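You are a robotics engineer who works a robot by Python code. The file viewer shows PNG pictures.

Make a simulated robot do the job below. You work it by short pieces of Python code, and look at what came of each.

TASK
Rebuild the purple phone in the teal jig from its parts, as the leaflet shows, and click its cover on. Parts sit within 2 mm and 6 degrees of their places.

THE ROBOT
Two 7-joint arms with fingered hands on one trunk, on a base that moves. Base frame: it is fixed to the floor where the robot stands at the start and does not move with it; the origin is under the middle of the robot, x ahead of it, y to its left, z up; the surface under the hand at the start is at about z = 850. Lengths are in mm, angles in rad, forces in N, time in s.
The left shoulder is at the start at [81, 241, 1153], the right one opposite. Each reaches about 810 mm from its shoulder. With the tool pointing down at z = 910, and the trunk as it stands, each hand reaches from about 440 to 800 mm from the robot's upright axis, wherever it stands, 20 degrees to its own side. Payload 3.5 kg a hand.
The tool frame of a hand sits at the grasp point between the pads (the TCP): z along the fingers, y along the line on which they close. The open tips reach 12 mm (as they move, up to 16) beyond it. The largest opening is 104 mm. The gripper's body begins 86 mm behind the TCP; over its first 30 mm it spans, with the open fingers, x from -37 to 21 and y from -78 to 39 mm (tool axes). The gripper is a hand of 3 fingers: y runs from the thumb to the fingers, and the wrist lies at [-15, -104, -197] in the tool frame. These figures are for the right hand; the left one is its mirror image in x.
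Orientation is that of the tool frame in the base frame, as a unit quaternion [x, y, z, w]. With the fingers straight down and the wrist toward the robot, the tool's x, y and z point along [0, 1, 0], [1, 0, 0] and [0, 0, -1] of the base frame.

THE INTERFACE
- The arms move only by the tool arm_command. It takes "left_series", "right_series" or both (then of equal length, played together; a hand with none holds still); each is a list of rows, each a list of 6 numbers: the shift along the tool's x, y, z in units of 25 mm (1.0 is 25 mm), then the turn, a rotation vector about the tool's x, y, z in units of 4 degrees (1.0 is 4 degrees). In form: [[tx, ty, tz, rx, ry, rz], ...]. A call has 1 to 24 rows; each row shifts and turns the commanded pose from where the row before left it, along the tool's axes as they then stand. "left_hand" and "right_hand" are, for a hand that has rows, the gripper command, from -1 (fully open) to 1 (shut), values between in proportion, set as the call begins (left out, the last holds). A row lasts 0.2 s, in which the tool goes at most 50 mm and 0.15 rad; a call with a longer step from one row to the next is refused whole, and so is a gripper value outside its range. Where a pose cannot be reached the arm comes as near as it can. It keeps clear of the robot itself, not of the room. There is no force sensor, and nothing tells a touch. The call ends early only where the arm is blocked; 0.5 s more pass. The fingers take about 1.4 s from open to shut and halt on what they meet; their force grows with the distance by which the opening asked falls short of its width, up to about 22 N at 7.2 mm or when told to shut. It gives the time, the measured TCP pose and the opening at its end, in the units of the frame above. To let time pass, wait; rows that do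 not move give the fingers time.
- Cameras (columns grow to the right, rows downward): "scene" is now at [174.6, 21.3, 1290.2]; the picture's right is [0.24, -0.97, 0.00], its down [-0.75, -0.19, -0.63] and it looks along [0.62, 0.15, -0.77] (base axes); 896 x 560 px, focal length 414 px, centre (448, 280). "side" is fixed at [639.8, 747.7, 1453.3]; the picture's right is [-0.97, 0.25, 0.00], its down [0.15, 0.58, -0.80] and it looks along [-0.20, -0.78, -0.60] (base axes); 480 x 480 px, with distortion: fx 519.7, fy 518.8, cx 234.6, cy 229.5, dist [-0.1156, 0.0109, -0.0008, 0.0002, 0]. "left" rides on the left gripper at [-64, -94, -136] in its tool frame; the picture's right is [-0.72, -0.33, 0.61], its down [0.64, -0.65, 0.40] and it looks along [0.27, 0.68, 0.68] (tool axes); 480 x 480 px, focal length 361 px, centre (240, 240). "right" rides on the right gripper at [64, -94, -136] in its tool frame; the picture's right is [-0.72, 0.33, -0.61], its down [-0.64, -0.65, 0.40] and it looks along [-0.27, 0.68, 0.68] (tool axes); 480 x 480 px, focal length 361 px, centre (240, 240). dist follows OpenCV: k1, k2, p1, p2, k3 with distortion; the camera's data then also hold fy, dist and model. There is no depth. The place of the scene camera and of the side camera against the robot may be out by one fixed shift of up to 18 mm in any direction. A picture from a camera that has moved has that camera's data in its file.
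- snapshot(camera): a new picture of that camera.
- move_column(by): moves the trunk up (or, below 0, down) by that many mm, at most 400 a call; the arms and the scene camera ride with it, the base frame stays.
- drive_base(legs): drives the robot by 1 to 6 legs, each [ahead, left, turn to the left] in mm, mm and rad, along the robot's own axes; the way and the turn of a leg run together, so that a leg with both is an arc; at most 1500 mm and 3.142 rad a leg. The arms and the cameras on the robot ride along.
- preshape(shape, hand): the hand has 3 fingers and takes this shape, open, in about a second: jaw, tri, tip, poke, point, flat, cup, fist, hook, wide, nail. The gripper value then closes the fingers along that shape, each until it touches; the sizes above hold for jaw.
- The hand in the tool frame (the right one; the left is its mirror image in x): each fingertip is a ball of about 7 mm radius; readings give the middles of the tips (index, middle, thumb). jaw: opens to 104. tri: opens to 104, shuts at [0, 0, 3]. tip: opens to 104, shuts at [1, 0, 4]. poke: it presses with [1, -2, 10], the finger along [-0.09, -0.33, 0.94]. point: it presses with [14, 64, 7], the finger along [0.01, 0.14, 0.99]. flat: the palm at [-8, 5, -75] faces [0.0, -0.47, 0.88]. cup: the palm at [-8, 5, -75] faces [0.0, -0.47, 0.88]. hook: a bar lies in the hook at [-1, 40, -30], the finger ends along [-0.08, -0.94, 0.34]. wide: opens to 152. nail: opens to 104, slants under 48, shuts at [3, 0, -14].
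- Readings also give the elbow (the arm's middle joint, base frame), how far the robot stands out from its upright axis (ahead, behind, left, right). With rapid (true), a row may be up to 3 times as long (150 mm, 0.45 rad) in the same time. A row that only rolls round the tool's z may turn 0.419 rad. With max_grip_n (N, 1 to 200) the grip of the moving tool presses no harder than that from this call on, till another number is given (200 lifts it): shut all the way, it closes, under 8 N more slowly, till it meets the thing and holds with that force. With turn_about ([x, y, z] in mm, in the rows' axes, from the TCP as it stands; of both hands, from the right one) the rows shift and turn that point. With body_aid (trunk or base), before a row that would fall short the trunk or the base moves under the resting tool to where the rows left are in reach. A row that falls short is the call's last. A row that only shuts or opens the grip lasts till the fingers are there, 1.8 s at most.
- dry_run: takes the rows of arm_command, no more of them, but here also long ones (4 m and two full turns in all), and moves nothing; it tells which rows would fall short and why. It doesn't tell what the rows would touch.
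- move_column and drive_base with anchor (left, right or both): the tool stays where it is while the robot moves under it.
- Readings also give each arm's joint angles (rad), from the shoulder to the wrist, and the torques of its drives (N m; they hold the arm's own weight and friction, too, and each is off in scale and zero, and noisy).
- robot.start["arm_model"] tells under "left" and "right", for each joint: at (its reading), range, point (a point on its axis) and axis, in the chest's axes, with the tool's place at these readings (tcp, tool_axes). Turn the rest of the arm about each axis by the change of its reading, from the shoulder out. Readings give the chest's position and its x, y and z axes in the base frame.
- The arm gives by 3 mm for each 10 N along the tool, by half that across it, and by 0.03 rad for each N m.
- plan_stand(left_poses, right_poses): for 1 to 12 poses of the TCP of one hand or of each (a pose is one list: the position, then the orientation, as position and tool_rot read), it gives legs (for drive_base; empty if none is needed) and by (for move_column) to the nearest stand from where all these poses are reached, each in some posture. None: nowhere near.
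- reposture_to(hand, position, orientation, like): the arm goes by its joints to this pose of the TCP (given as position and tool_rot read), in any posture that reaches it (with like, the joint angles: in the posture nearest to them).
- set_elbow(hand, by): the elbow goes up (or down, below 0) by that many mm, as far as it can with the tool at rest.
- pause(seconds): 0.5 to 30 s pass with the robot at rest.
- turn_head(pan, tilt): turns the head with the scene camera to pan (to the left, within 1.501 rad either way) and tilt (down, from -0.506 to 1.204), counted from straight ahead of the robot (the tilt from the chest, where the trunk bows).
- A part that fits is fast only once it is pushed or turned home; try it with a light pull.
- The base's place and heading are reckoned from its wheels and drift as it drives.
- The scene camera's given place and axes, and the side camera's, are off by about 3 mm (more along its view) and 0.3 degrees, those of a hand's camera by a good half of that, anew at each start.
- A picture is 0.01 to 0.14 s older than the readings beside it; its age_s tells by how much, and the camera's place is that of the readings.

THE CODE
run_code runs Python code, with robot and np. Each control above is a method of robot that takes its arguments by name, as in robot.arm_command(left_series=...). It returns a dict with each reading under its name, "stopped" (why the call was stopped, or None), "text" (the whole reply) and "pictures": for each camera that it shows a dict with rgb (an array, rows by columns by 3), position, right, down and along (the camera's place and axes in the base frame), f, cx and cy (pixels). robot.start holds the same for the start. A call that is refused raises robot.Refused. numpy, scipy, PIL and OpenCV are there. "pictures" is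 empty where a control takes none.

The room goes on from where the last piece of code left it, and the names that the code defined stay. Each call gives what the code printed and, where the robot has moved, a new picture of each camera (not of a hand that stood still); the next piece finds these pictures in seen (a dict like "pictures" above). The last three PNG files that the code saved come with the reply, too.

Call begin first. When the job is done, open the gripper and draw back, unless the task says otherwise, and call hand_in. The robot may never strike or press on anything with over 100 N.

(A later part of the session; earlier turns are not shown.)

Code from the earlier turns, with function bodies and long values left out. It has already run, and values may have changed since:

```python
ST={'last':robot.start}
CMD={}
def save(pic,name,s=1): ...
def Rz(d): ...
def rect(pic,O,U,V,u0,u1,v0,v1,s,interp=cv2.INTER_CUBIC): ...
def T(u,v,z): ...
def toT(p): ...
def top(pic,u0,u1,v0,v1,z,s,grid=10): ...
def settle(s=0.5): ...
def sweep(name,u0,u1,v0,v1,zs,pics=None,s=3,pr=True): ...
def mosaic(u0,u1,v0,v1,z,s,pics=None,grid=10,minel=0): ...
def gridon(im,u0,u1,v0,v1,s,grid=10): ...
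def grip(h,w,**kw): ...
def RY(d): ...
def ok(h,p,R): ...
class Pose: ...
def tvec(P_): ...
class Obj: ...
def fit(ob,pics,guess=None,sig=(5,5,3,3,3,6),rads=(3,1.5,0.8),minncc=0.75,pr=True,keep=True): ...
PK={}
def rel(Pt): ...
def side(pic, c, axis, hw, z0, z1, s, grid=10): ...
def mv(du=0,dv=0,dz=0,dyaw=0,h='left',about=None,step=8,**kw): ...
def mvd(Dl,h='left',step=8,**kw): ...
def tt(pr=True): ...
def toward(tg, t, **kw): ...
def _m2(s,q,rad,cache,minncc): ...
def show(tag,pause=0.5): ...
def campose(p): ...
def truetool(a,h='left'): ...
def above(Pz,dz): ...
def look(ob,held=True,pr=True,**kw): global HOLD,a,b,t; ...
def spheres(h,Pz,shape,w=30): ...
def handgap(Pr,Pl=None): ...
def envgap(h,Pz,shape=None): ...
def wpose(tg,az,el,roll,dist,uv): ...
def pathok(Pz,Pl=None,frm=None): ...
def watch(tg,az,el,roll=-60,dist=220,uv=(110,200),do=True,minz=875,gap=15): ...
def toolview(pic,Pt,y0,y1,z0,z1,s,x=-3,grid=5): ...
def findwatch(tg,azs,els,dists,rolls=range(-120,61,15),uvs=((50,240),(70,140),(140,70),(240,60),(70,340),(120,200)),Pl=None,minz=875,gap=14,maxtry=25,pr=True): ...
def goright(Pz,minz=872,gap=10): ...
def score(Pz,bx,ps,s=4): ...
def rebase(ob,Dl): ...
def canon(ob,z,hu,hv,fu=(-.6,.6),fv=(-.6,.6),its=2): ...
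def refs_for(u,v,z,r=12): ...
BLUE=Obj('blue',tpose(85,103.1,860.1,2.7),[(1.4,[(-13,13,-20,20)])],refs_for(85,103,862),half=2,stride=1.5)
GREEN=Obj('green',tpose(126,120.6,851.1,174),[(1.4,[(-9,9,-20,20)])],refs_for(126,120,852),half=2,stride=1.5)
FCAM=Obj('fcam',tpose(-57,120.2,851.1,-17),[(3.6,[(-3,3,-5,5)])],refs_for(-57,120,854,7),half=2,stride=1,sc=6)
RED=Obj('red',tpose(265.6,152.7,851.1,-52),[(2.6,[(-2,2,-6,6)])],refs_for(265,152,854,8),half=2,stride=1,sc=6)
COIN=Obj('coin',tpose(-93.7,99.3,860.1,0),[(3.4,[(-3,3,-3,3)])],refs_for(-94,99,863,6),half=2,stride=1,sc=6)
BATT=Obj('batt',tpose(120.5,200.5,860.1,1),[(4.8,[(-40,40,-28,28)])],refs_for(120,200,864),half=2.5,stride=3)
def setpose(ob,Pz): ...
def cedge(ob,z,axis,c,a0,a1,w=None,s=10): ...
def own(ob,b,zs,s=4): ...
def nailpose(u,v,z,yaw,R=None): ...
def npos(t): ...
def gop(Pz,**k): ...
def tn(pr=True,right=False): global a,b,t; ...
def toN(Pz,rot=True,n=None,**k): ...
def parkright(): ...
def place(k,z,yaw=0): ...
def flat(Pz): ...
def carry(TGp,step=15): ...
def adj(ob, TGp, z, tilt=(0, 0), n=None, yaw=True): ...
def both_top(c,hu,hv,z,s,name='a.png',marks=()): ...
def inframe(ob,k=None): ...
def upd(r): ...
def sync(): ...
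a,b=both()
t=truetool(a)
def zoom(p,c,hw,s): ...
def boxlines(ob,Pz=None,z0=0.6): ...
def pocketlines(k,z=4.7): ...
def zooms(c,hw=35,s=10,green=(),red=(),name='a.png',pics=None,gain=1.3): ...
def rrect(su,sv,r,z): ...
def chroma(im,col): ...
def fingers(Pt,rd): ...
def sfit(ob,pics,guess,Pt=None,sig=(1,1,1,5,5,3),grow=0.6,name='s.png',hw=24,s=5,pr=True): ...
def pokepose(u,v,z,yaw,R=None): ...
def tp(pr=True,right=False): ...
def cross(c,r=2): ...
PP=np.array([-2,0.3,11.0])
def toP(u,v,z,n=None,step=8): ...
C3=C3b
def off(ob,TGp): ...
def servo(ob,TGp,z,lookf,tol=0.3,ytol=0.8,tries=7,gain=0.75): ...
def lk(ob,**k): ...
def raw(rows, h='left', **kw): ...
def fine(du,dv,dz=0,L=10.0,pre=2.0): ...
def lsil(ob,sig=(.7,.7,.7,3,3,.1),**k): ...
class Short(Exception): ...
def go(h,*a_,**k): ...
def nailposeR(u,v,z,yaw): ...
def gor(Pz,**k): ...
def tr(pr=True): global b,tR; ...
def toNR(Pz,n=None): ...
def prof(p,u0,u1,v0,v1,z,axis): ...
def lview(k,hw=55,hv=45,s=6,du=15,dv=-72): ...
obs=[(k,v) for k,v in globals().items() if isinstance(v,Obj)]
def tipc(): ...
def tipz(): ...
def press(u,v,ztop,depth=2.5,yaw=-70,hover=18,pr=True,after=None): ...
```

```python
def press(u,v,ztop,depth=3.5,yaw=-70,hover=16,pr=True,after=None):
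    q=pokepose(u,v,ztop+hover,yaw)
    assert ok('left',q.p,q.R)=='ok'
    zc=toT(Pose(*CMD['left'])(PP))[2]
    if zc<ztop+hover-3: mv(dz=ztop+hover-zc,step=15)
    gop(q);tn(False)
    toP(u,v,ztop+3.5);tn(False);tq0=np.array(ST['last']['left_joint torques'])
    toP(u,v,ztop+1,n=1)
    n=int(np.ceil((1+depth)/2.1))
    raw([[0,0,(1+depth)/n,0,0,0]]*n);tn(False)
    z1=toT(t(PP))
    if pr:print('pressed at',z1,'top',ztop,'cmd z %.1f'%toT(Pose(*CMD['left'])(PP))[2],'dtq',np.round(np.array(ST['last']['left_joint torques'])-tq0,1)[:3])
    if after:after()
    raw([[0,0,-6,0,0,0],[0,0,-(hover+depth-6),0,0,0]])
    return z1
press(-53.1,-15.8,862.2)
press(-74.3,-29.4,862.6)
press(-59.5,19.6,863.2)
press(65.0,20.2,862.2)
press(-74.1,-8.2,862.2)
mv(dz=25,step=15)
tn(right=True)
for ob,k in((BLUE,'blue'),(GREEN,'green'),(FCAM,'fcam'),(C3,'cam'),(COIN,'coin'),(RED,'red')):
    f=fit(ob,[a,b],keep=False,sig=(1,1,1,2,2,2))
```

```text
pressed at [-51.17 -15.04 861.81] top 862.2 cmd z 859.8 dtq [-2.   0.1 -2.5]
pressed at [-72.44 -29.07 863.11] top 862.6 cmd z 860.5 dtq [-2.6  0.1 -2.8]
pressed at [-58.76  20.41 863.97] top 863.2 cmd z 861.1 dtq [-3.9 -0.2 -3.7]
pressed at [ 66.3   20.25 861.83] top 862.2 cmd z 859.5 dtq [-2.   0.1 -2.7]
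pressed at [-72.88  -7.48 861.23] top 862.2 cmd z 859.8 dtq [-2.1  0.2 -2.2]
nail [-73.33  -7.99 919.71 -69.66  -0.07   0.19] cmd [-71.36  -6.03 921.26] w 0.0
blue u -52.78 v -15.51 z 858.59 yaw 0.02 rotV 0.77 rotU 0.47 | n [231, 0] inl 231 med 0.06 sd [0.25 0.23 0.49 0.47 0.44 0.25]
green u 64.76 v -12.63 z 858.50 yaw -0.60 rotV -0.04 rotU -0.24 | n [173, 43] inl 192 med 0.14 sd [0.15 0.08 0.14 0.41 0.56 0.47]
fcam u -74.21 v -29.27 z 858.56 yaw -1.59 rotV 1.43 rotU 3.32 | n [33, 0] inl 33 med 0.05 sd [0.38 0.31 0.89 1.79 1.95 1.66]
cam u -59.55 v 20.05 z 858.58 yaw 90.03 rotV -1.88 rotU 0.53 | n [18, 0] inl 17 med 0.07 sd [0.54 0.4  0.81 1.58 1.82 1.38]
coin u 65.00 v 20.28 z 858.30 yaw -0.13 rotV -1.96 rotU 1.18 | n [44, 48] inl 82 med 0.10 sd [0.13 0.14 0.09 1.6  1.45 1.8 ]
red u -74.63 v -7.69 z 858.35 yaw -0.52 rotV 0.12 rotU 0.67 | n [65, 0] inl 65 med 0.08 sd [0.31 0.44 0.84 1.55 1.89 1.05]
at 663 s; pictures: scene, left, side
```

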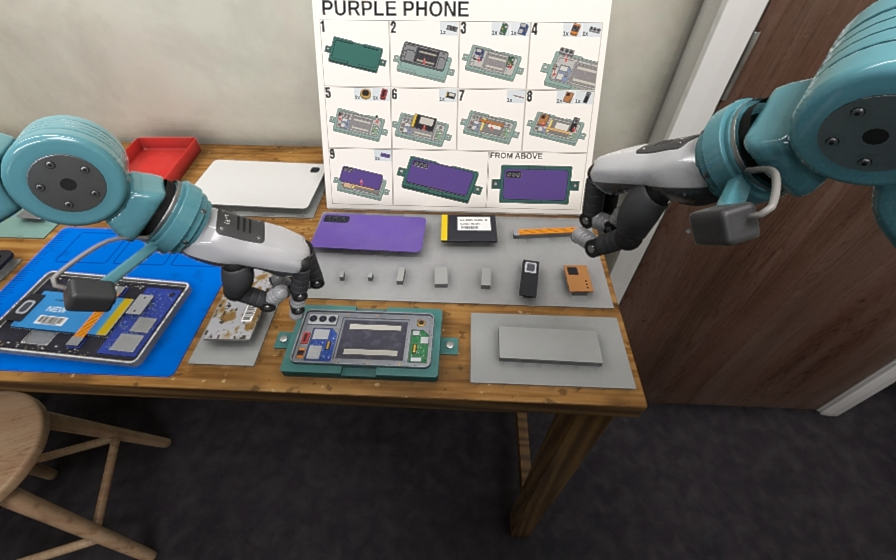

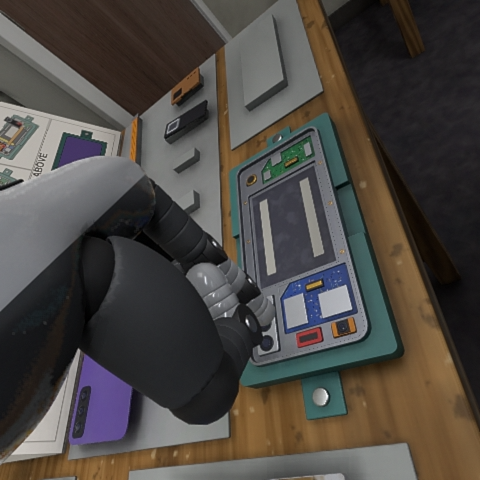

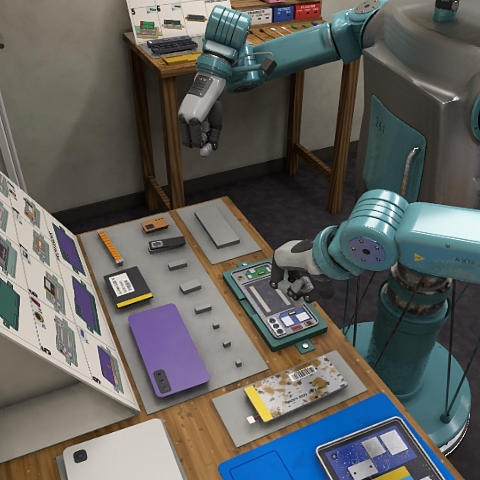

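```python
FP=[]
for (u,v,z,yaw) in [(-30,45,895,-90),(30,45,895,-60),(80,50,895,-80),(30,55,895,-20),(-20,55,895,10),(-50,45,895,-30)]:
    q=pokepose(u,v,z,yaw)
    if ok('left',q.p,q.R)!='ok': print('skip',u,v);continue
    gop(q);tn(False);FP.append(a)
print(len(FP))
save(np.vstack([np.hstack([p['rgb'] for p in FP[:3]]),np.hstack([p['rgb'] for p in (FP[3:]+FP)[:3]])]),'a.png')
save(mosaic(-90,90,-50,40,860.6,7,pics=FP),'b.png')
```

```text
6
at 674 s; pictures: scene, left, side, a.png, b.png
```

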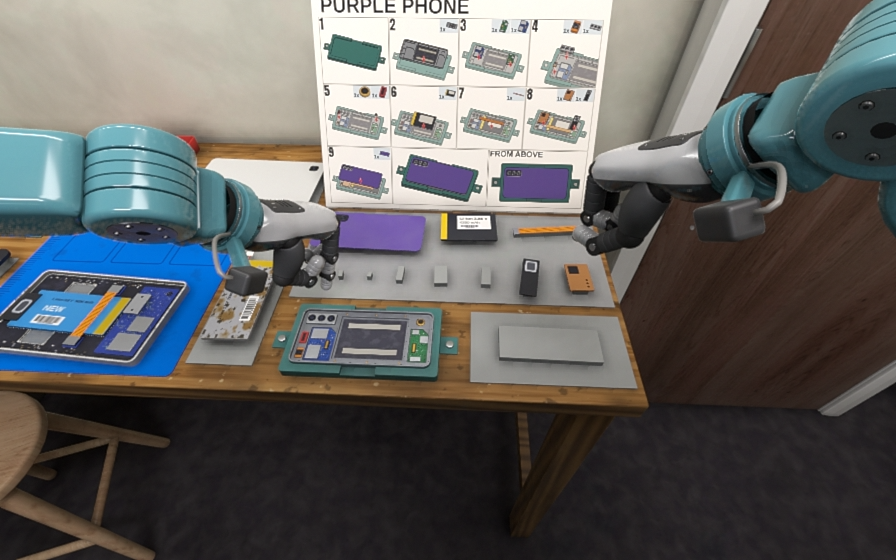

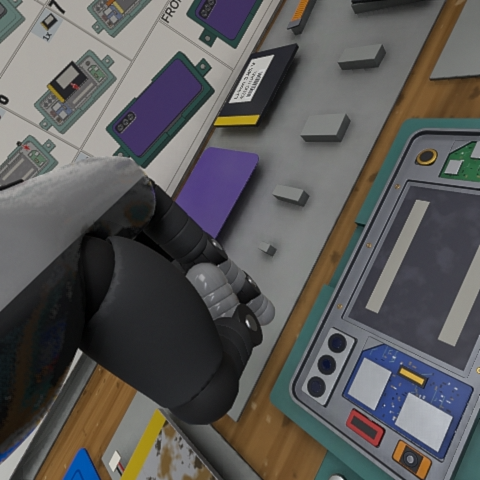

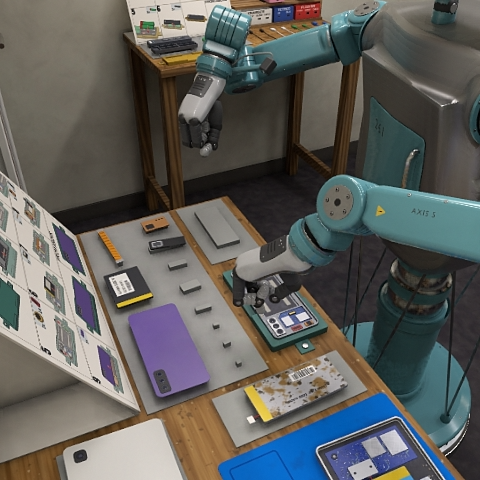

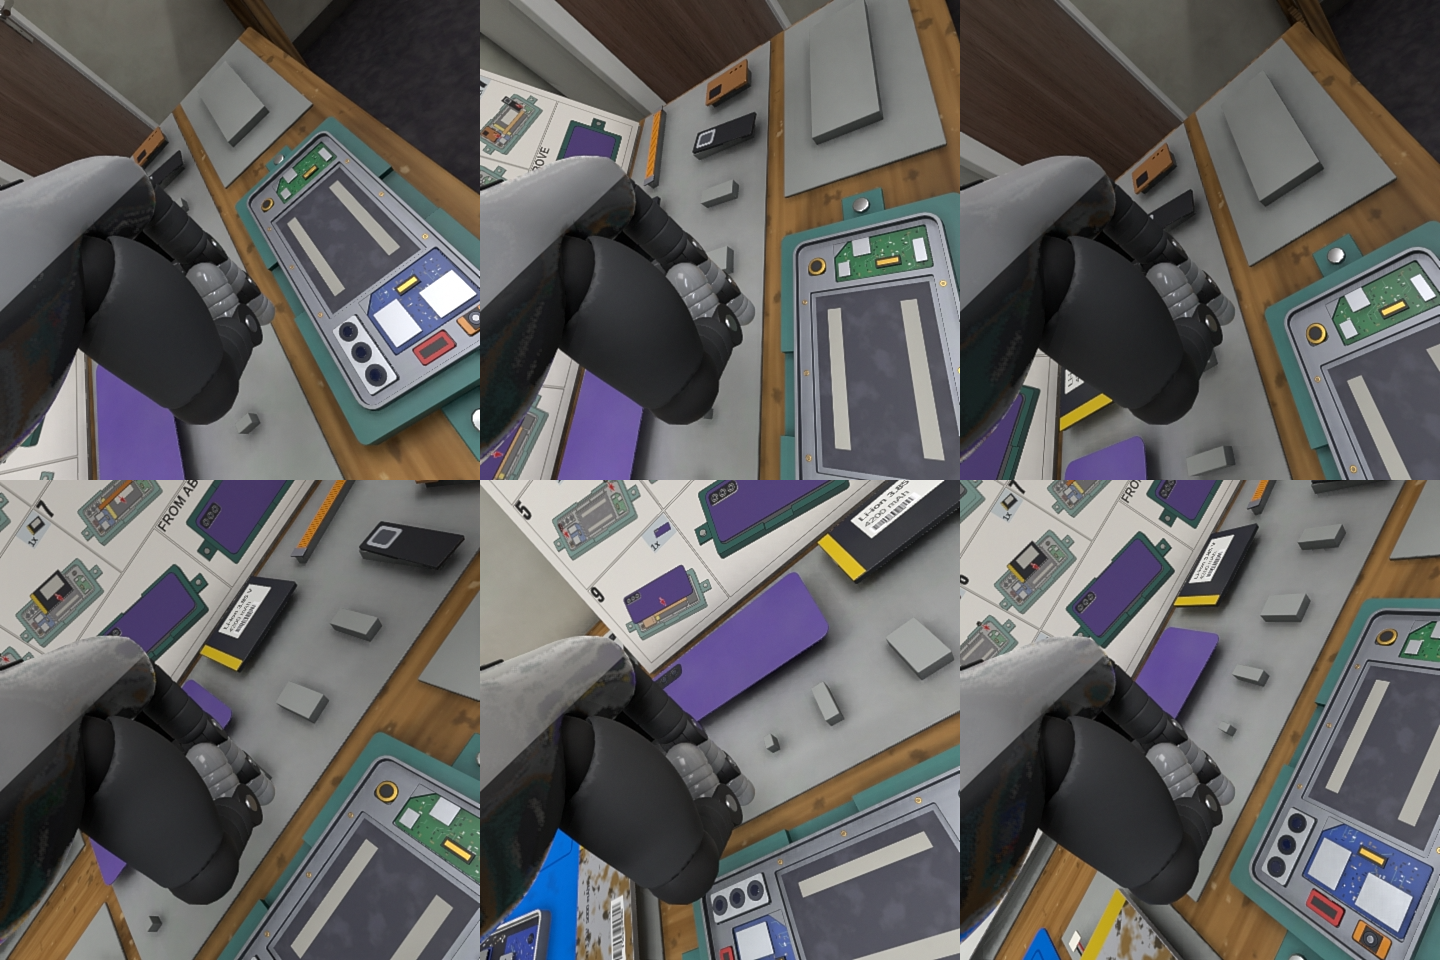

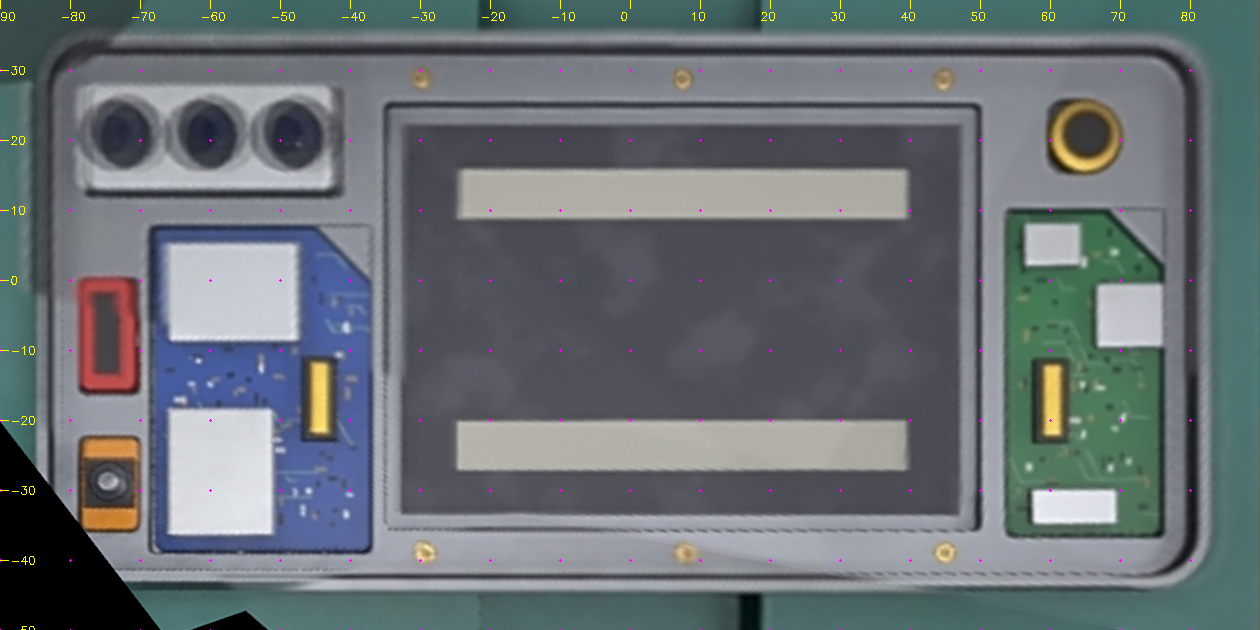

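```python
zs=np.arange(856,867,0.1)
sweep('strip L',-30,-15,4,20,zs,FP)
sweep('strip R',30,45,4,20,zs,FP)
sweep('strip nearL',-30,-15,-32,-16,zs,FP)
sweep('screw',3,12,25.5,32,zs,FP)
sweep('screw2',40,49,25.5,32,zs,FP)
sweep('conn blue',-48,-40,-24,-10,zs,FP)
sweep('conn green',56,64,-24,-10,zs,FP)
sweep('can blue',-67,-46,-9,6,zs,FP)
sweep('blue pcb',-48,-39,-36,-26,zs,FP)
sweep('green pcb',64,74,-28,-12,zs,FP)
sweep('usb',65,77,-11,1,zs,FP)
sweep('coin',59,71,14,27,zs,FP)
sweep('cam lens',-65,-55,14,26,zs,FP)
ims=[top(p,35,85,-45,35,860.6,9) for p in FP[1:4]]
save(np.hstack(ims),'a.png')
ims=[top(p,-85,-25,-45,35,860.6,8) for p in (FP[0],FP[4],FP[5])]
save(np.hstack(ims),'b.png')
```

```text
strip L 4 z=859.10 ncc 0.99
strip R 6 z=859.00 ncc 0.98
strip nearL 3 z=859.00 ncc 0.94
screw 4 z=862.30 ncc 0.95
screw2 5 z=862.20 ncc 0.95
conn blue 2 z=861.60 ncc 0.92
conn green 4 z=861.30 ncc 0.90
can blue 2 z=861.90 ncc 0.98
blue pcb 2 z=860.10 ncc 0.96
green pcb 3 z=860.20 ncc 0.80
usb 4 z=861.30 ncc 0.95
coin 5 z=861.50 ncc 0.90
cam lens 3 z=863.80 ncc 0.97
at 674 s; pictures: a.png, b.png
```

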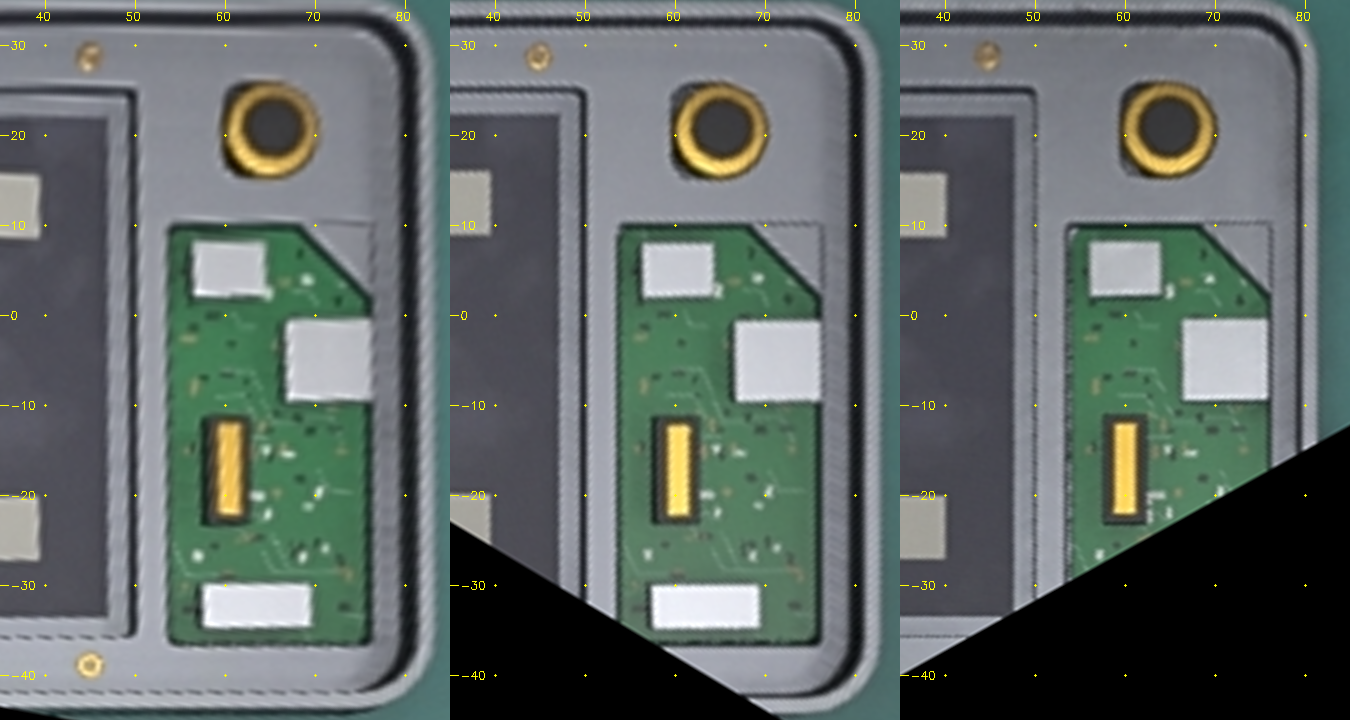

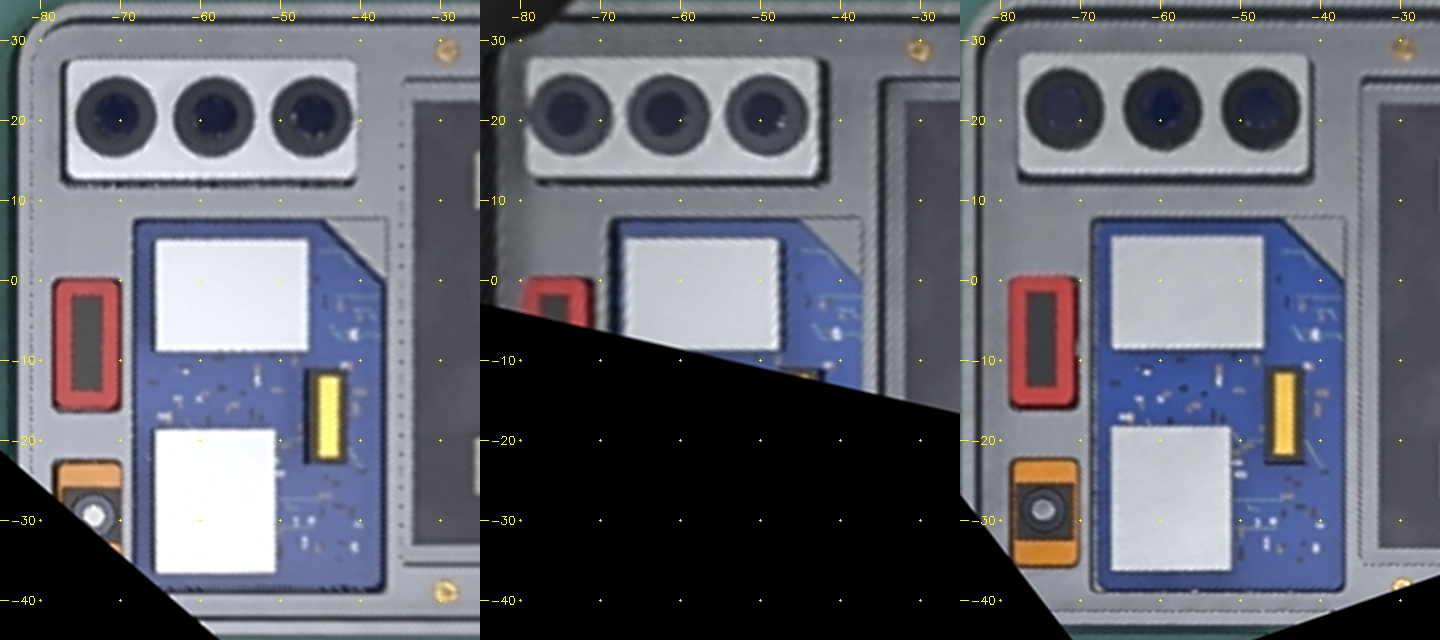

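```python
q=Pose(T(122,175,935),RY(-85));print(ok('left',q.p,q.R))
mv(dz=25,step=15)
gop(q)
upd(robot.preshape(shape='jaw',hand='left'))
def tips(n=4):
    o=[]
    for i in range(n):
        raw([[0,0,-2*(-1)**i,0,0,0]]);o.append(np.r_[np.ravel(ST['last']['left_fingertips']),ST['last']['left_grip_width']])
    return np.mean(o,0)
for w in(94,84):
    grip('left',w,max_grip_n=8);settle();print(w,np.round(tips(6),1))
grip('left',94)
tn(right=True)
f=fit(BATT,[a,b],keep=False)
zooms(BATT.pose.p+[0,0,4],hw=110,s=3,green=boxlines(BATT),gain=1.6)
```

```text
ok
94 [ -5.8  53.6   4.7  11.2  55.2   4.1  -0.9 -54.5   1.4  91.5]
84 [ -6.   49.    3.8  11.1  50.    3.4  -0.9 -49.8   3.3  83.6]
nail [121.4  171.77 940.65 -84.79  -0.    -0.01] cmd [123.02 172.48 941.  ] w 93.3
batt u 122.15 v 199.01 z 860.16 yaw 0.90 rotV -0.04 rotU 0.01 | n [194, 289] inl 418 med 0.08 sd [0.03 0.05 0.05 0.11 0.11 0.09]
at 688 s; pictures: scene, left, side, a.png
```

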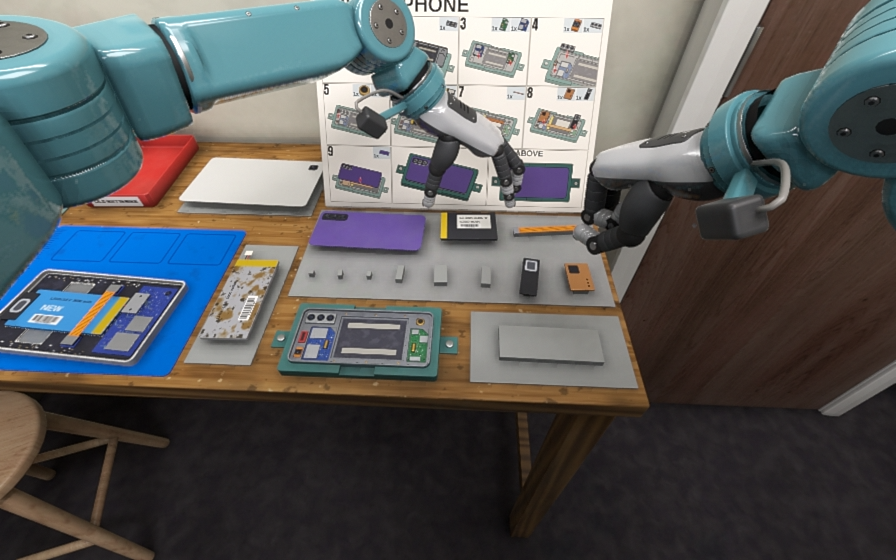

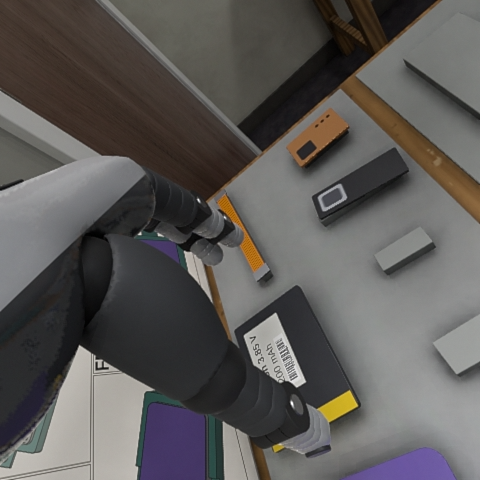

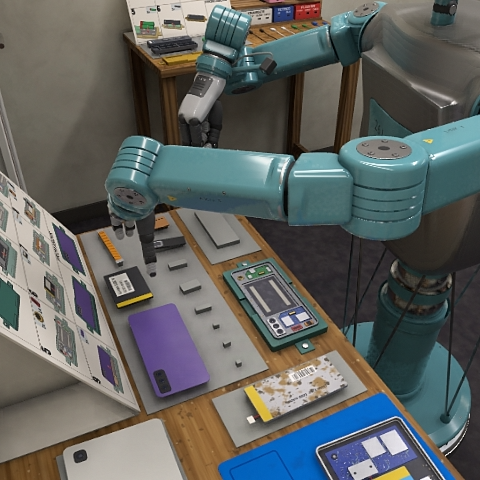

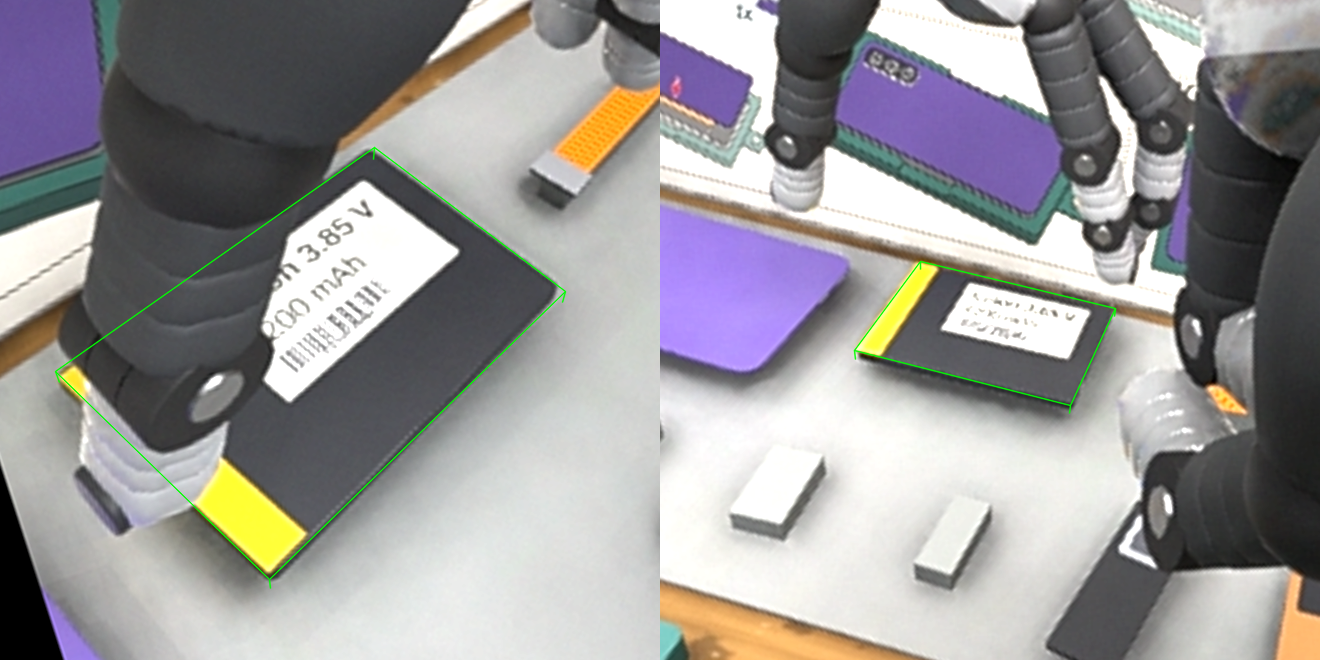

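```python
def ownrect(p,ob,bx,z,s=10,Pz=None):
    Pz=Pz or ob.pose
    return rect(p,Pz([0,0,z]),Pz.R.apply([1,0,0]),Pz.R.apply([0,1,0]),*bx,s)
def ownprof(p,ob,bx,z,axis,Pz=None,ch=None):
    im=ownrect(p,ob,bx,z,10,Pz).astype(float);im=im.mean(2) if ch is None else im@ch
    if axis=='v': return np.arange(bx[3],bx[2],-0.1)[:im.shape[0]],im.mean(1)
    return np.arange(bx[0],bx[1],0.1)[:im.shape[1]],im.mean(0)
def edgeat(x,y,sign=0):
    g=np.gradient(y,x);g=np.abs(g) if sign==0 else g*sign;i=np.argmax(g);lo,hi=max(0,i-6),i+7;w=np.clip(g[lo:hi]-g[i]*0.4,0,None);return round(float((x[lo:hi]*w).sum()/w.sum()),2)
Pb=f if isinstance(f,Pose) else BATT.pose
print(type(f))
ims=[gridon(np.ascontiguousarray((ownrect(p,BATT,(-48,48,-37,37),5.0,7)*1.6).clip(0,255).astype(np.uint8)),-48,48,-37,37,7,5) for p in (a,b)]
save(np.hstack(ims),'a.png')
for nm,p in(('L',a),('R',b)):
    print(nm,'cam',BATT.pose.inv()(p['position']))
    print(' near bottom',edgeat(*ownprof(p,BATT,(-25,25,-34,-27),0.6,'v'),-1),'far top',edgeat(*ownprof(p,BATT,(28,38,27,34),5,'v'),1))
    print(' right top',edgeat(*ownprof(p,BATT,(38,46,-20,20),5,'u'),1),'right bottom',edgeat(*ownprof(p,BATT,(38,46,-20,20),0.6,'u'),1))
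    print(' left top',edgeat(*ownprof(p,BATT,(-46,-38,-27,-15),5,'u',ch=np.array([1,1,-2])),1),'left bottom',edgeat(*ownprof(p,BATT,(-46,-40,-27,-17),0.6,'u',ch=np.array([0,0,1])),-1))
```

```text
<class 'Pose'>
L cam [-88.77 -96.62 208.9 ]
 near bottom -29.36 far top 31.0
 right top 41.72 right bottom 44.59
 left top -41.68 left bottom -41.46
R cam [ 116.23 -309.33  278.95]
 near bottom -28.78 far top 33.22
 right top 42.83 right bottom 41.81
 left top -41.39 left bottom -42.35
at 688 s; pictures: a.png
```

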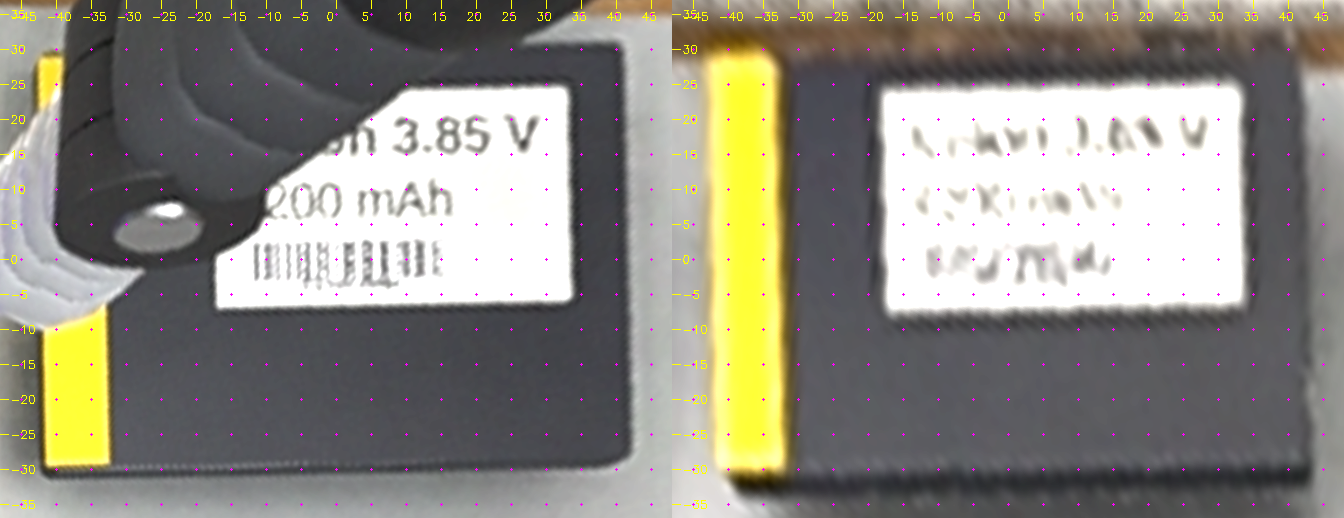

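```python
def lin(im): return (im/255.)**2.2
def eline(p,ob,z,axis,at,r0,r1,sign,ch=None,w=2.5,nseg=6,Pz=None):
    # edge across 'axis' near 'at', running from r0 to r1; returns (value at 0, slope, rms)
    xs=[];ys=[];e=np.linspace(r0,r1,nseg+1)
    for i in range(nseg):
        bx=(e[i],e[i+1],at-w,at+w) if axis=='v' else (at-w,at+w,e[i],e[i+1])
        x,y=ownprof(p,ob,bx,z,axis,Pz,ch);xs.append((e[i]+e[i+1])/2);ys.append(edgeat(x,y,sign))
    k=np.polyfit(xs,ys,1);return np.round([np.mean(xs),np.mean(ys),np.degrees(k[0])*(1 if axis=='v' else -1),np.std(np.polyval(k,xs)-ys)],2)
BP=[a]
for (u,v,z,yaw) in [(122,205,915,-50),(105,215,925,-10),(150,215,925,-30),(140,190,915,-88)]:
    q=Pose(T(u,v,z),RY(yaw));g=envgap('left',q)
    print(g,ok('left',q.p,q.R))
```

```text
(np.float64(32.30991112119495), np.float64(902.0)) ok
(np.float64(10.924112502390912), np.float64(912.0)) ok
(np.float64(17.393574900479972), np.float64(912.0)) ok
(np.float64(74.47168873797303), np.float64(902.0)) ok
at 688 s; pictures: scene, side
```

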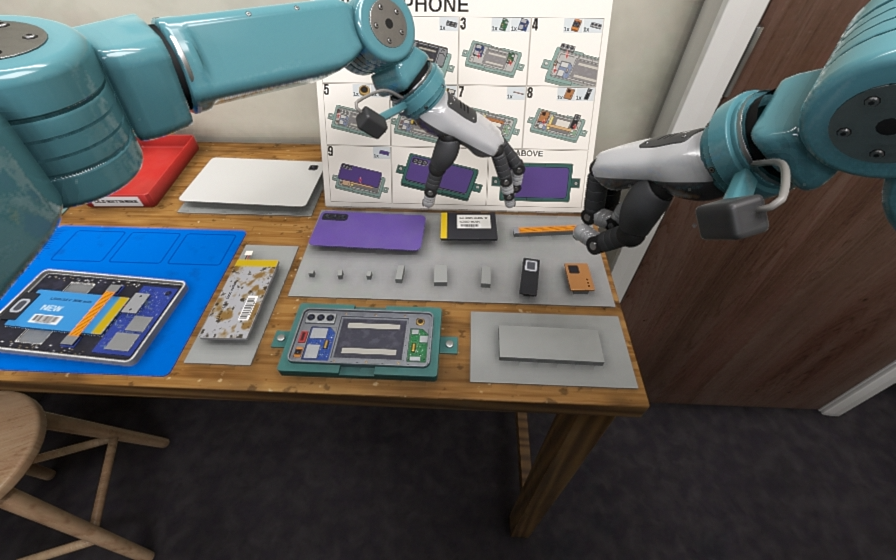

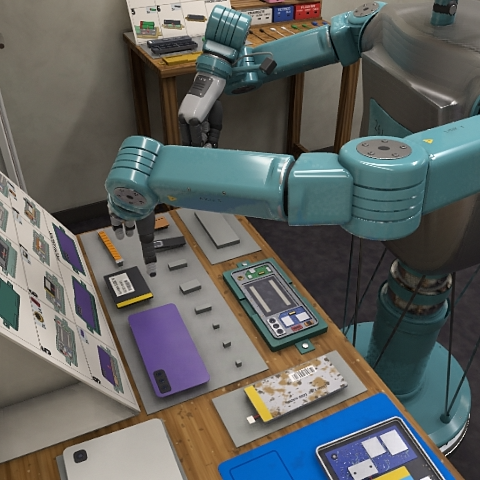

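```python
for (u,v,z,yaw) in [(122,205,912,-55),(128,228,912,-88),(95,225,905,-88)]:
    q=Pose(T(u,v,z),RY(yaw));g=envgap('left',q)
    if g[0]>25 and ok('left',q.p,q.R)=='ok': gop(q);tn(False);BP.append(a)
    else: print('skip',g)
PB=[fit(BATT,[p],keep=False,sig=(1,1,0.05,0.05,0.05,1)) for p in BP]
ims=[gridon(np.ascontiguousarray((ownrect(p,BATT,(-48,48,-37,37),5.0,7,Pz)*1.4).clip(0,255).astype(np.uint8)),-48,48,-37,37,7,5) for p,Pz in zip(BP,PB)]
ims=(ims+ims)[:4]
save(np.vstack([np.hstack(ims[:2]),np.hstack(ims[2:])]),'a.png')
```

```text
skip (np.float64(40.06368873797298), np.float64(899.0))
batt u 122.19 v 199.05 z 860.10 yaw 0.87 rotV -0.00 rotU -0.00 | n [194] inl 186 med 0.03 sd [0.05 0.05 0.05 0.05 0.05 0.11]
batt u 122.16 v 198.98 z 860.10 yaw 0.89 rotV -0.00 rotU -0.01 | n [257] inl 257 med 0.04 sd [0.04 0.05 0.05 0.05 0.05 0.1 ]
batt u 122.33 v 199.02 z 860.10 yaw 0.89 rotV -0.01 rotU -0.01 | n [282] inl 271 med 0.05 sd [0.04 0.04 0.05 0.05 0.05 0.11]
at 692 s; pictures: scene, left, side, a.png
```

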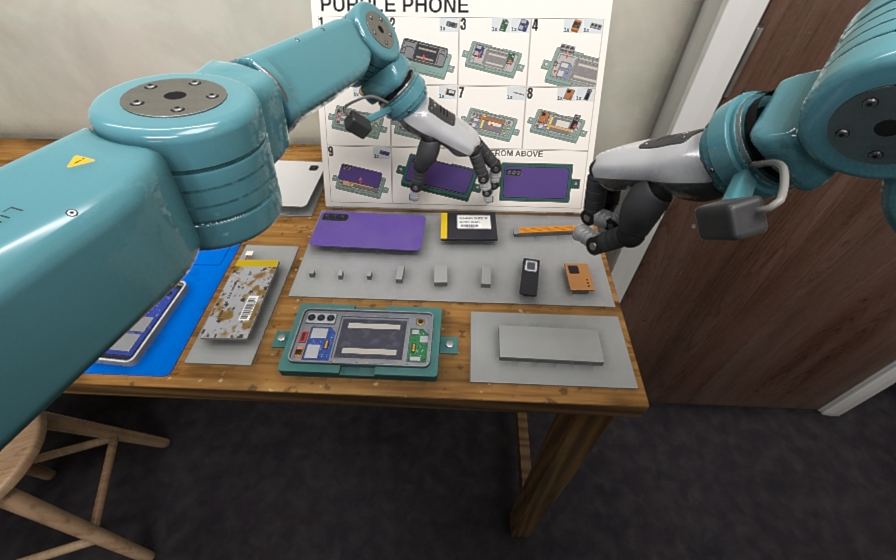

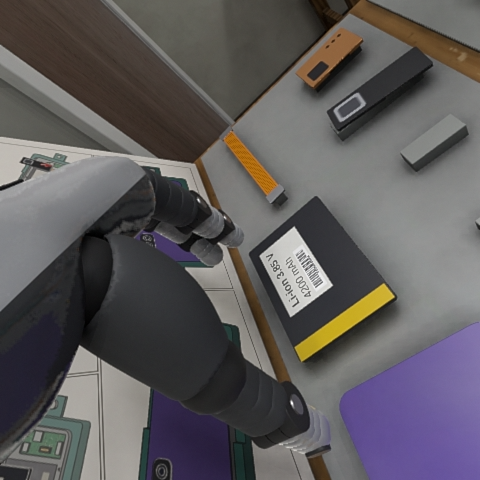

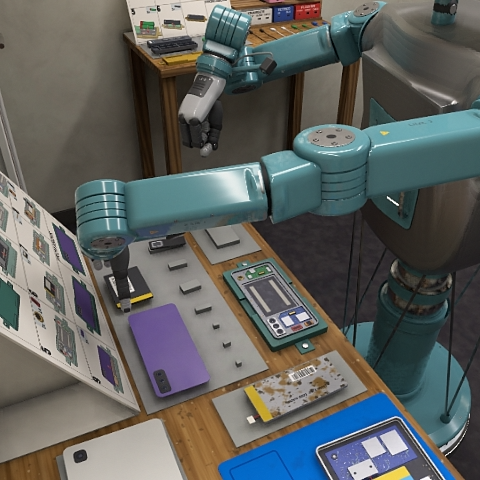

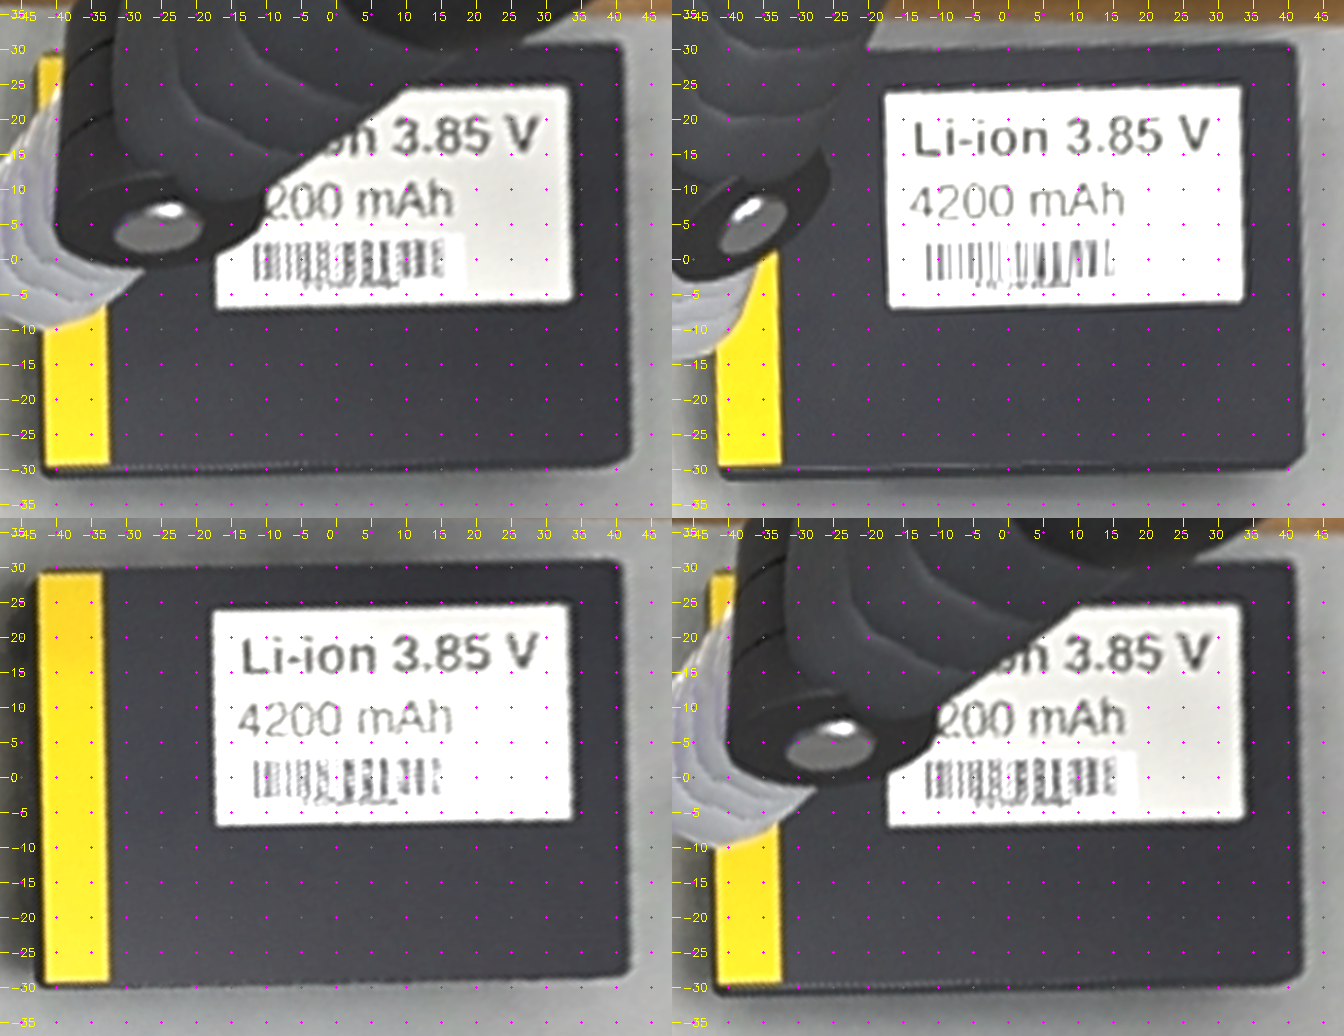

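```python
p=BP[2];Pz=PB[2];print(Pz.inv()(p['position']))
Y=np.array([1,1,-2.])
print('label near',eline(p,BATT,5,'v',-6.5,-15,31,1,Pz=Pz),'label far',eline(p,BATT,5,'v',24.3,-15,31,-1,Pz=Pz))
print('yellow R',eline(p,BATT,5,'u',-33,-27,27,-1,Pz=Pz),'yellow L',eline(p,BATT,5,'u',-42,-27,27,1,w=1.5,Pz=Pz))
print('far',eline(p,BATT,5,'v',30.3,-28,38,1,Pz=Pz),'near',eline(p,BATT,5,'v',-29.3,-28,38,-1,Pz=Pz))
print('right',eline(p,BATT,5,'u',41.5,-25,27,1,Pz=Pz),'left bottom',eline(p,BATT,0.6,'u',-42,-25,25,-1,ch=np.array([0,0,1.]),Pz=Pz))
print('yellow ends',eline(p,BATT,5,'v',29.3,-41,-34,-1,nseg=2,Pz=Pz),eline(p,BATT,5,'v',-29.3,-41,-34,1,nseg=2,Pz=Pz))
```

```text
[-116.9   -43.3   178.64]
label near [ 8.   -6.36  1.02  0.02] label far [ 8.   24.17  1.08  0.01]
yellow R [  0.   -33.06   1.01   0.  ] yellow L [  0.   -42.1    1.08   0.01]
far [ 5.   30.59  0.98  0.02] near [  5.   -29.46   1.21   0.03]
right [ 1.   41.54  1.06  0.01] left bottom [  0.   -40.51  -1.51   0.44]
yellow ends [-37.5   29.11   0.98   0.  ] [-37.5  -29.19   0.98   0.  ]
at 692 s; pictures: none, as the robot has not moved
```

```python
for p_,Pq in zip(BP,PB):
    x,y=ownprof(p_,BATT,(-47,-39,-26,-16),5,'u',Pq,np.array([0,0,1.]));x2,y2=ownprof(p_,BATT,(-47,-39,-26,-16),5,'u',Pq,np.array([1.,0,0]))
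    print(np.round(y[::4]),'\n',np.round(y2[::4]))
print(np.round(x[::4],1))
rebase(BATT,Pose([-0.4,0.64,0],Rz(1.03)));BATT.size=(84.0,59.7,5.0);print(BATT.pose)
zooms(BATT.pose.p+[0,0,4],hw=110,s=4,green=boxlines(BATT),gain=1.6,pics=BP[1:3])
```

```text
[81. 77. 72. 69. 68. 65. 61. 59. 58. 58. 56. 41. 17. 27. 62. 58. 40. 34. 34. 35.] 
 [ 86.  82.  78.  74.  73.  70.  65.  63.  61.  60.  59.  50.  47.  97. 177. 207. 203. 201. 200. 200.]
[112. 109. 105. 100.  97.  92.  88.  84.  80.  78.  76.  71.  51.  39.  63.  55.  35.  31.  31.  31.] 
 [115. 112. 108. 103.  99.  94.  90.  86.  83.  81.  79.  77.  73. 101. 179. 210. 207. 206. 207. 206.]
[58. 55. 52. 49. 47. 45. 44. 43. 43. 40. 34. 23.  8. 29. 69. 68. 51. 45. 45. 45.] 
 [ 62.  60.  56.  54.  51.  50.  48.  47.  46.  40.  35.  33.  42. 103. 185. 212. 207. 205. 204. 204.]
[-47.  -46.6 -46.2 -45.8 -45.4 -45.  -44.6 -44.2 -43.8 -43.4 -43.  -42.6 -42.2 -41.8 -41.4 -41.  -40.6 -40.2 -39.8 -39.4]
u 121.79 v 199.67 z 860.10 yaw 1.88 rotV 0.00 rotU 0.00
at 692 s; pictures: a.png
```

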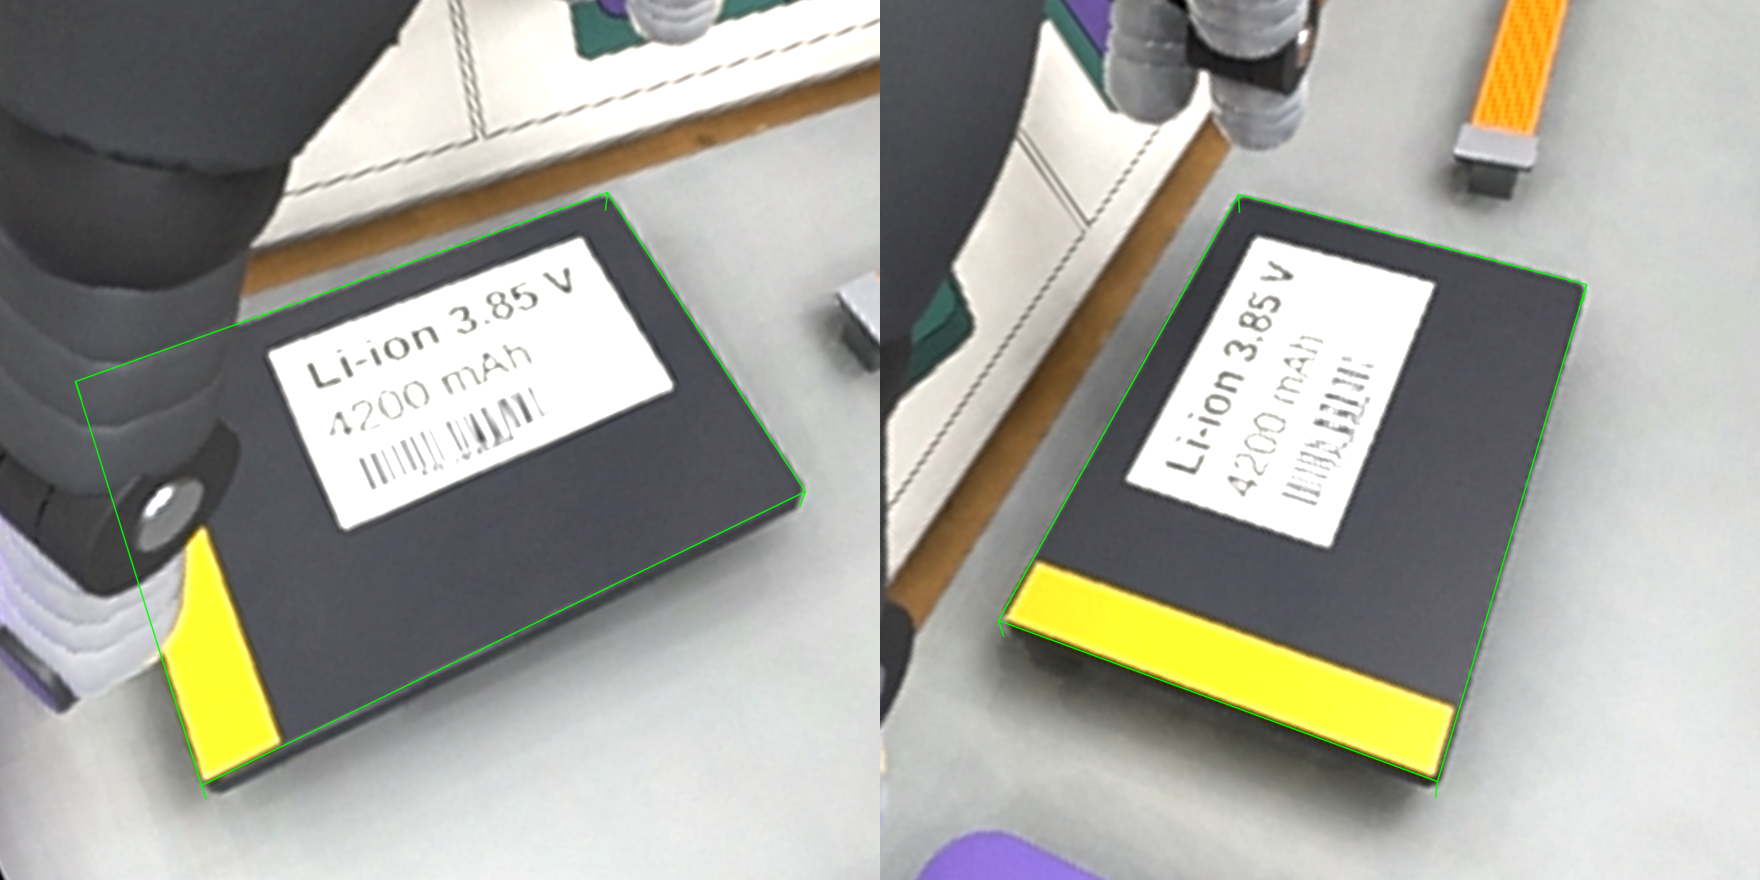

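```python
rebase(BATT,Pose([-0.1,0,0]))
Rb=RY(-90+tvec(BATT.pose)[3]);c=BATT.pose([0,0,5.0])
GB=Pose(c-Rb.apply([0,1.0,4.7]),Rb);print(rel(GB),envgap('left',GB),ok('left',GB.p,GB.R))
gop(above(GB,30));tn(False);print(rel(t))
toward(above(GB,14),t);tn(right=True);print(rel(t),ST['last']['left_grip_width'])
zooms(BATT.pose.p+[0,0,4],hw=130,s=3,green=boxlines(BATT),gain=1.3)
```

```text
[120.69 199.63 869.8  -88.12   0.     0.  ] (np.float64(43.56247600797308), np.float64(856.8)) ok
[121.01 198.5  899.17 -86.84   0.17   0.16]
nail [120.17 197.21 889.74 -88.17   0.12   0.2 ] cmd [121.21 198.19 890.44] w 93.3
[119.31 199.79 883.74 -88.17   0.12   0.2 ] 93.3
at 695 s; pictures: scene, left, side, a.png
```

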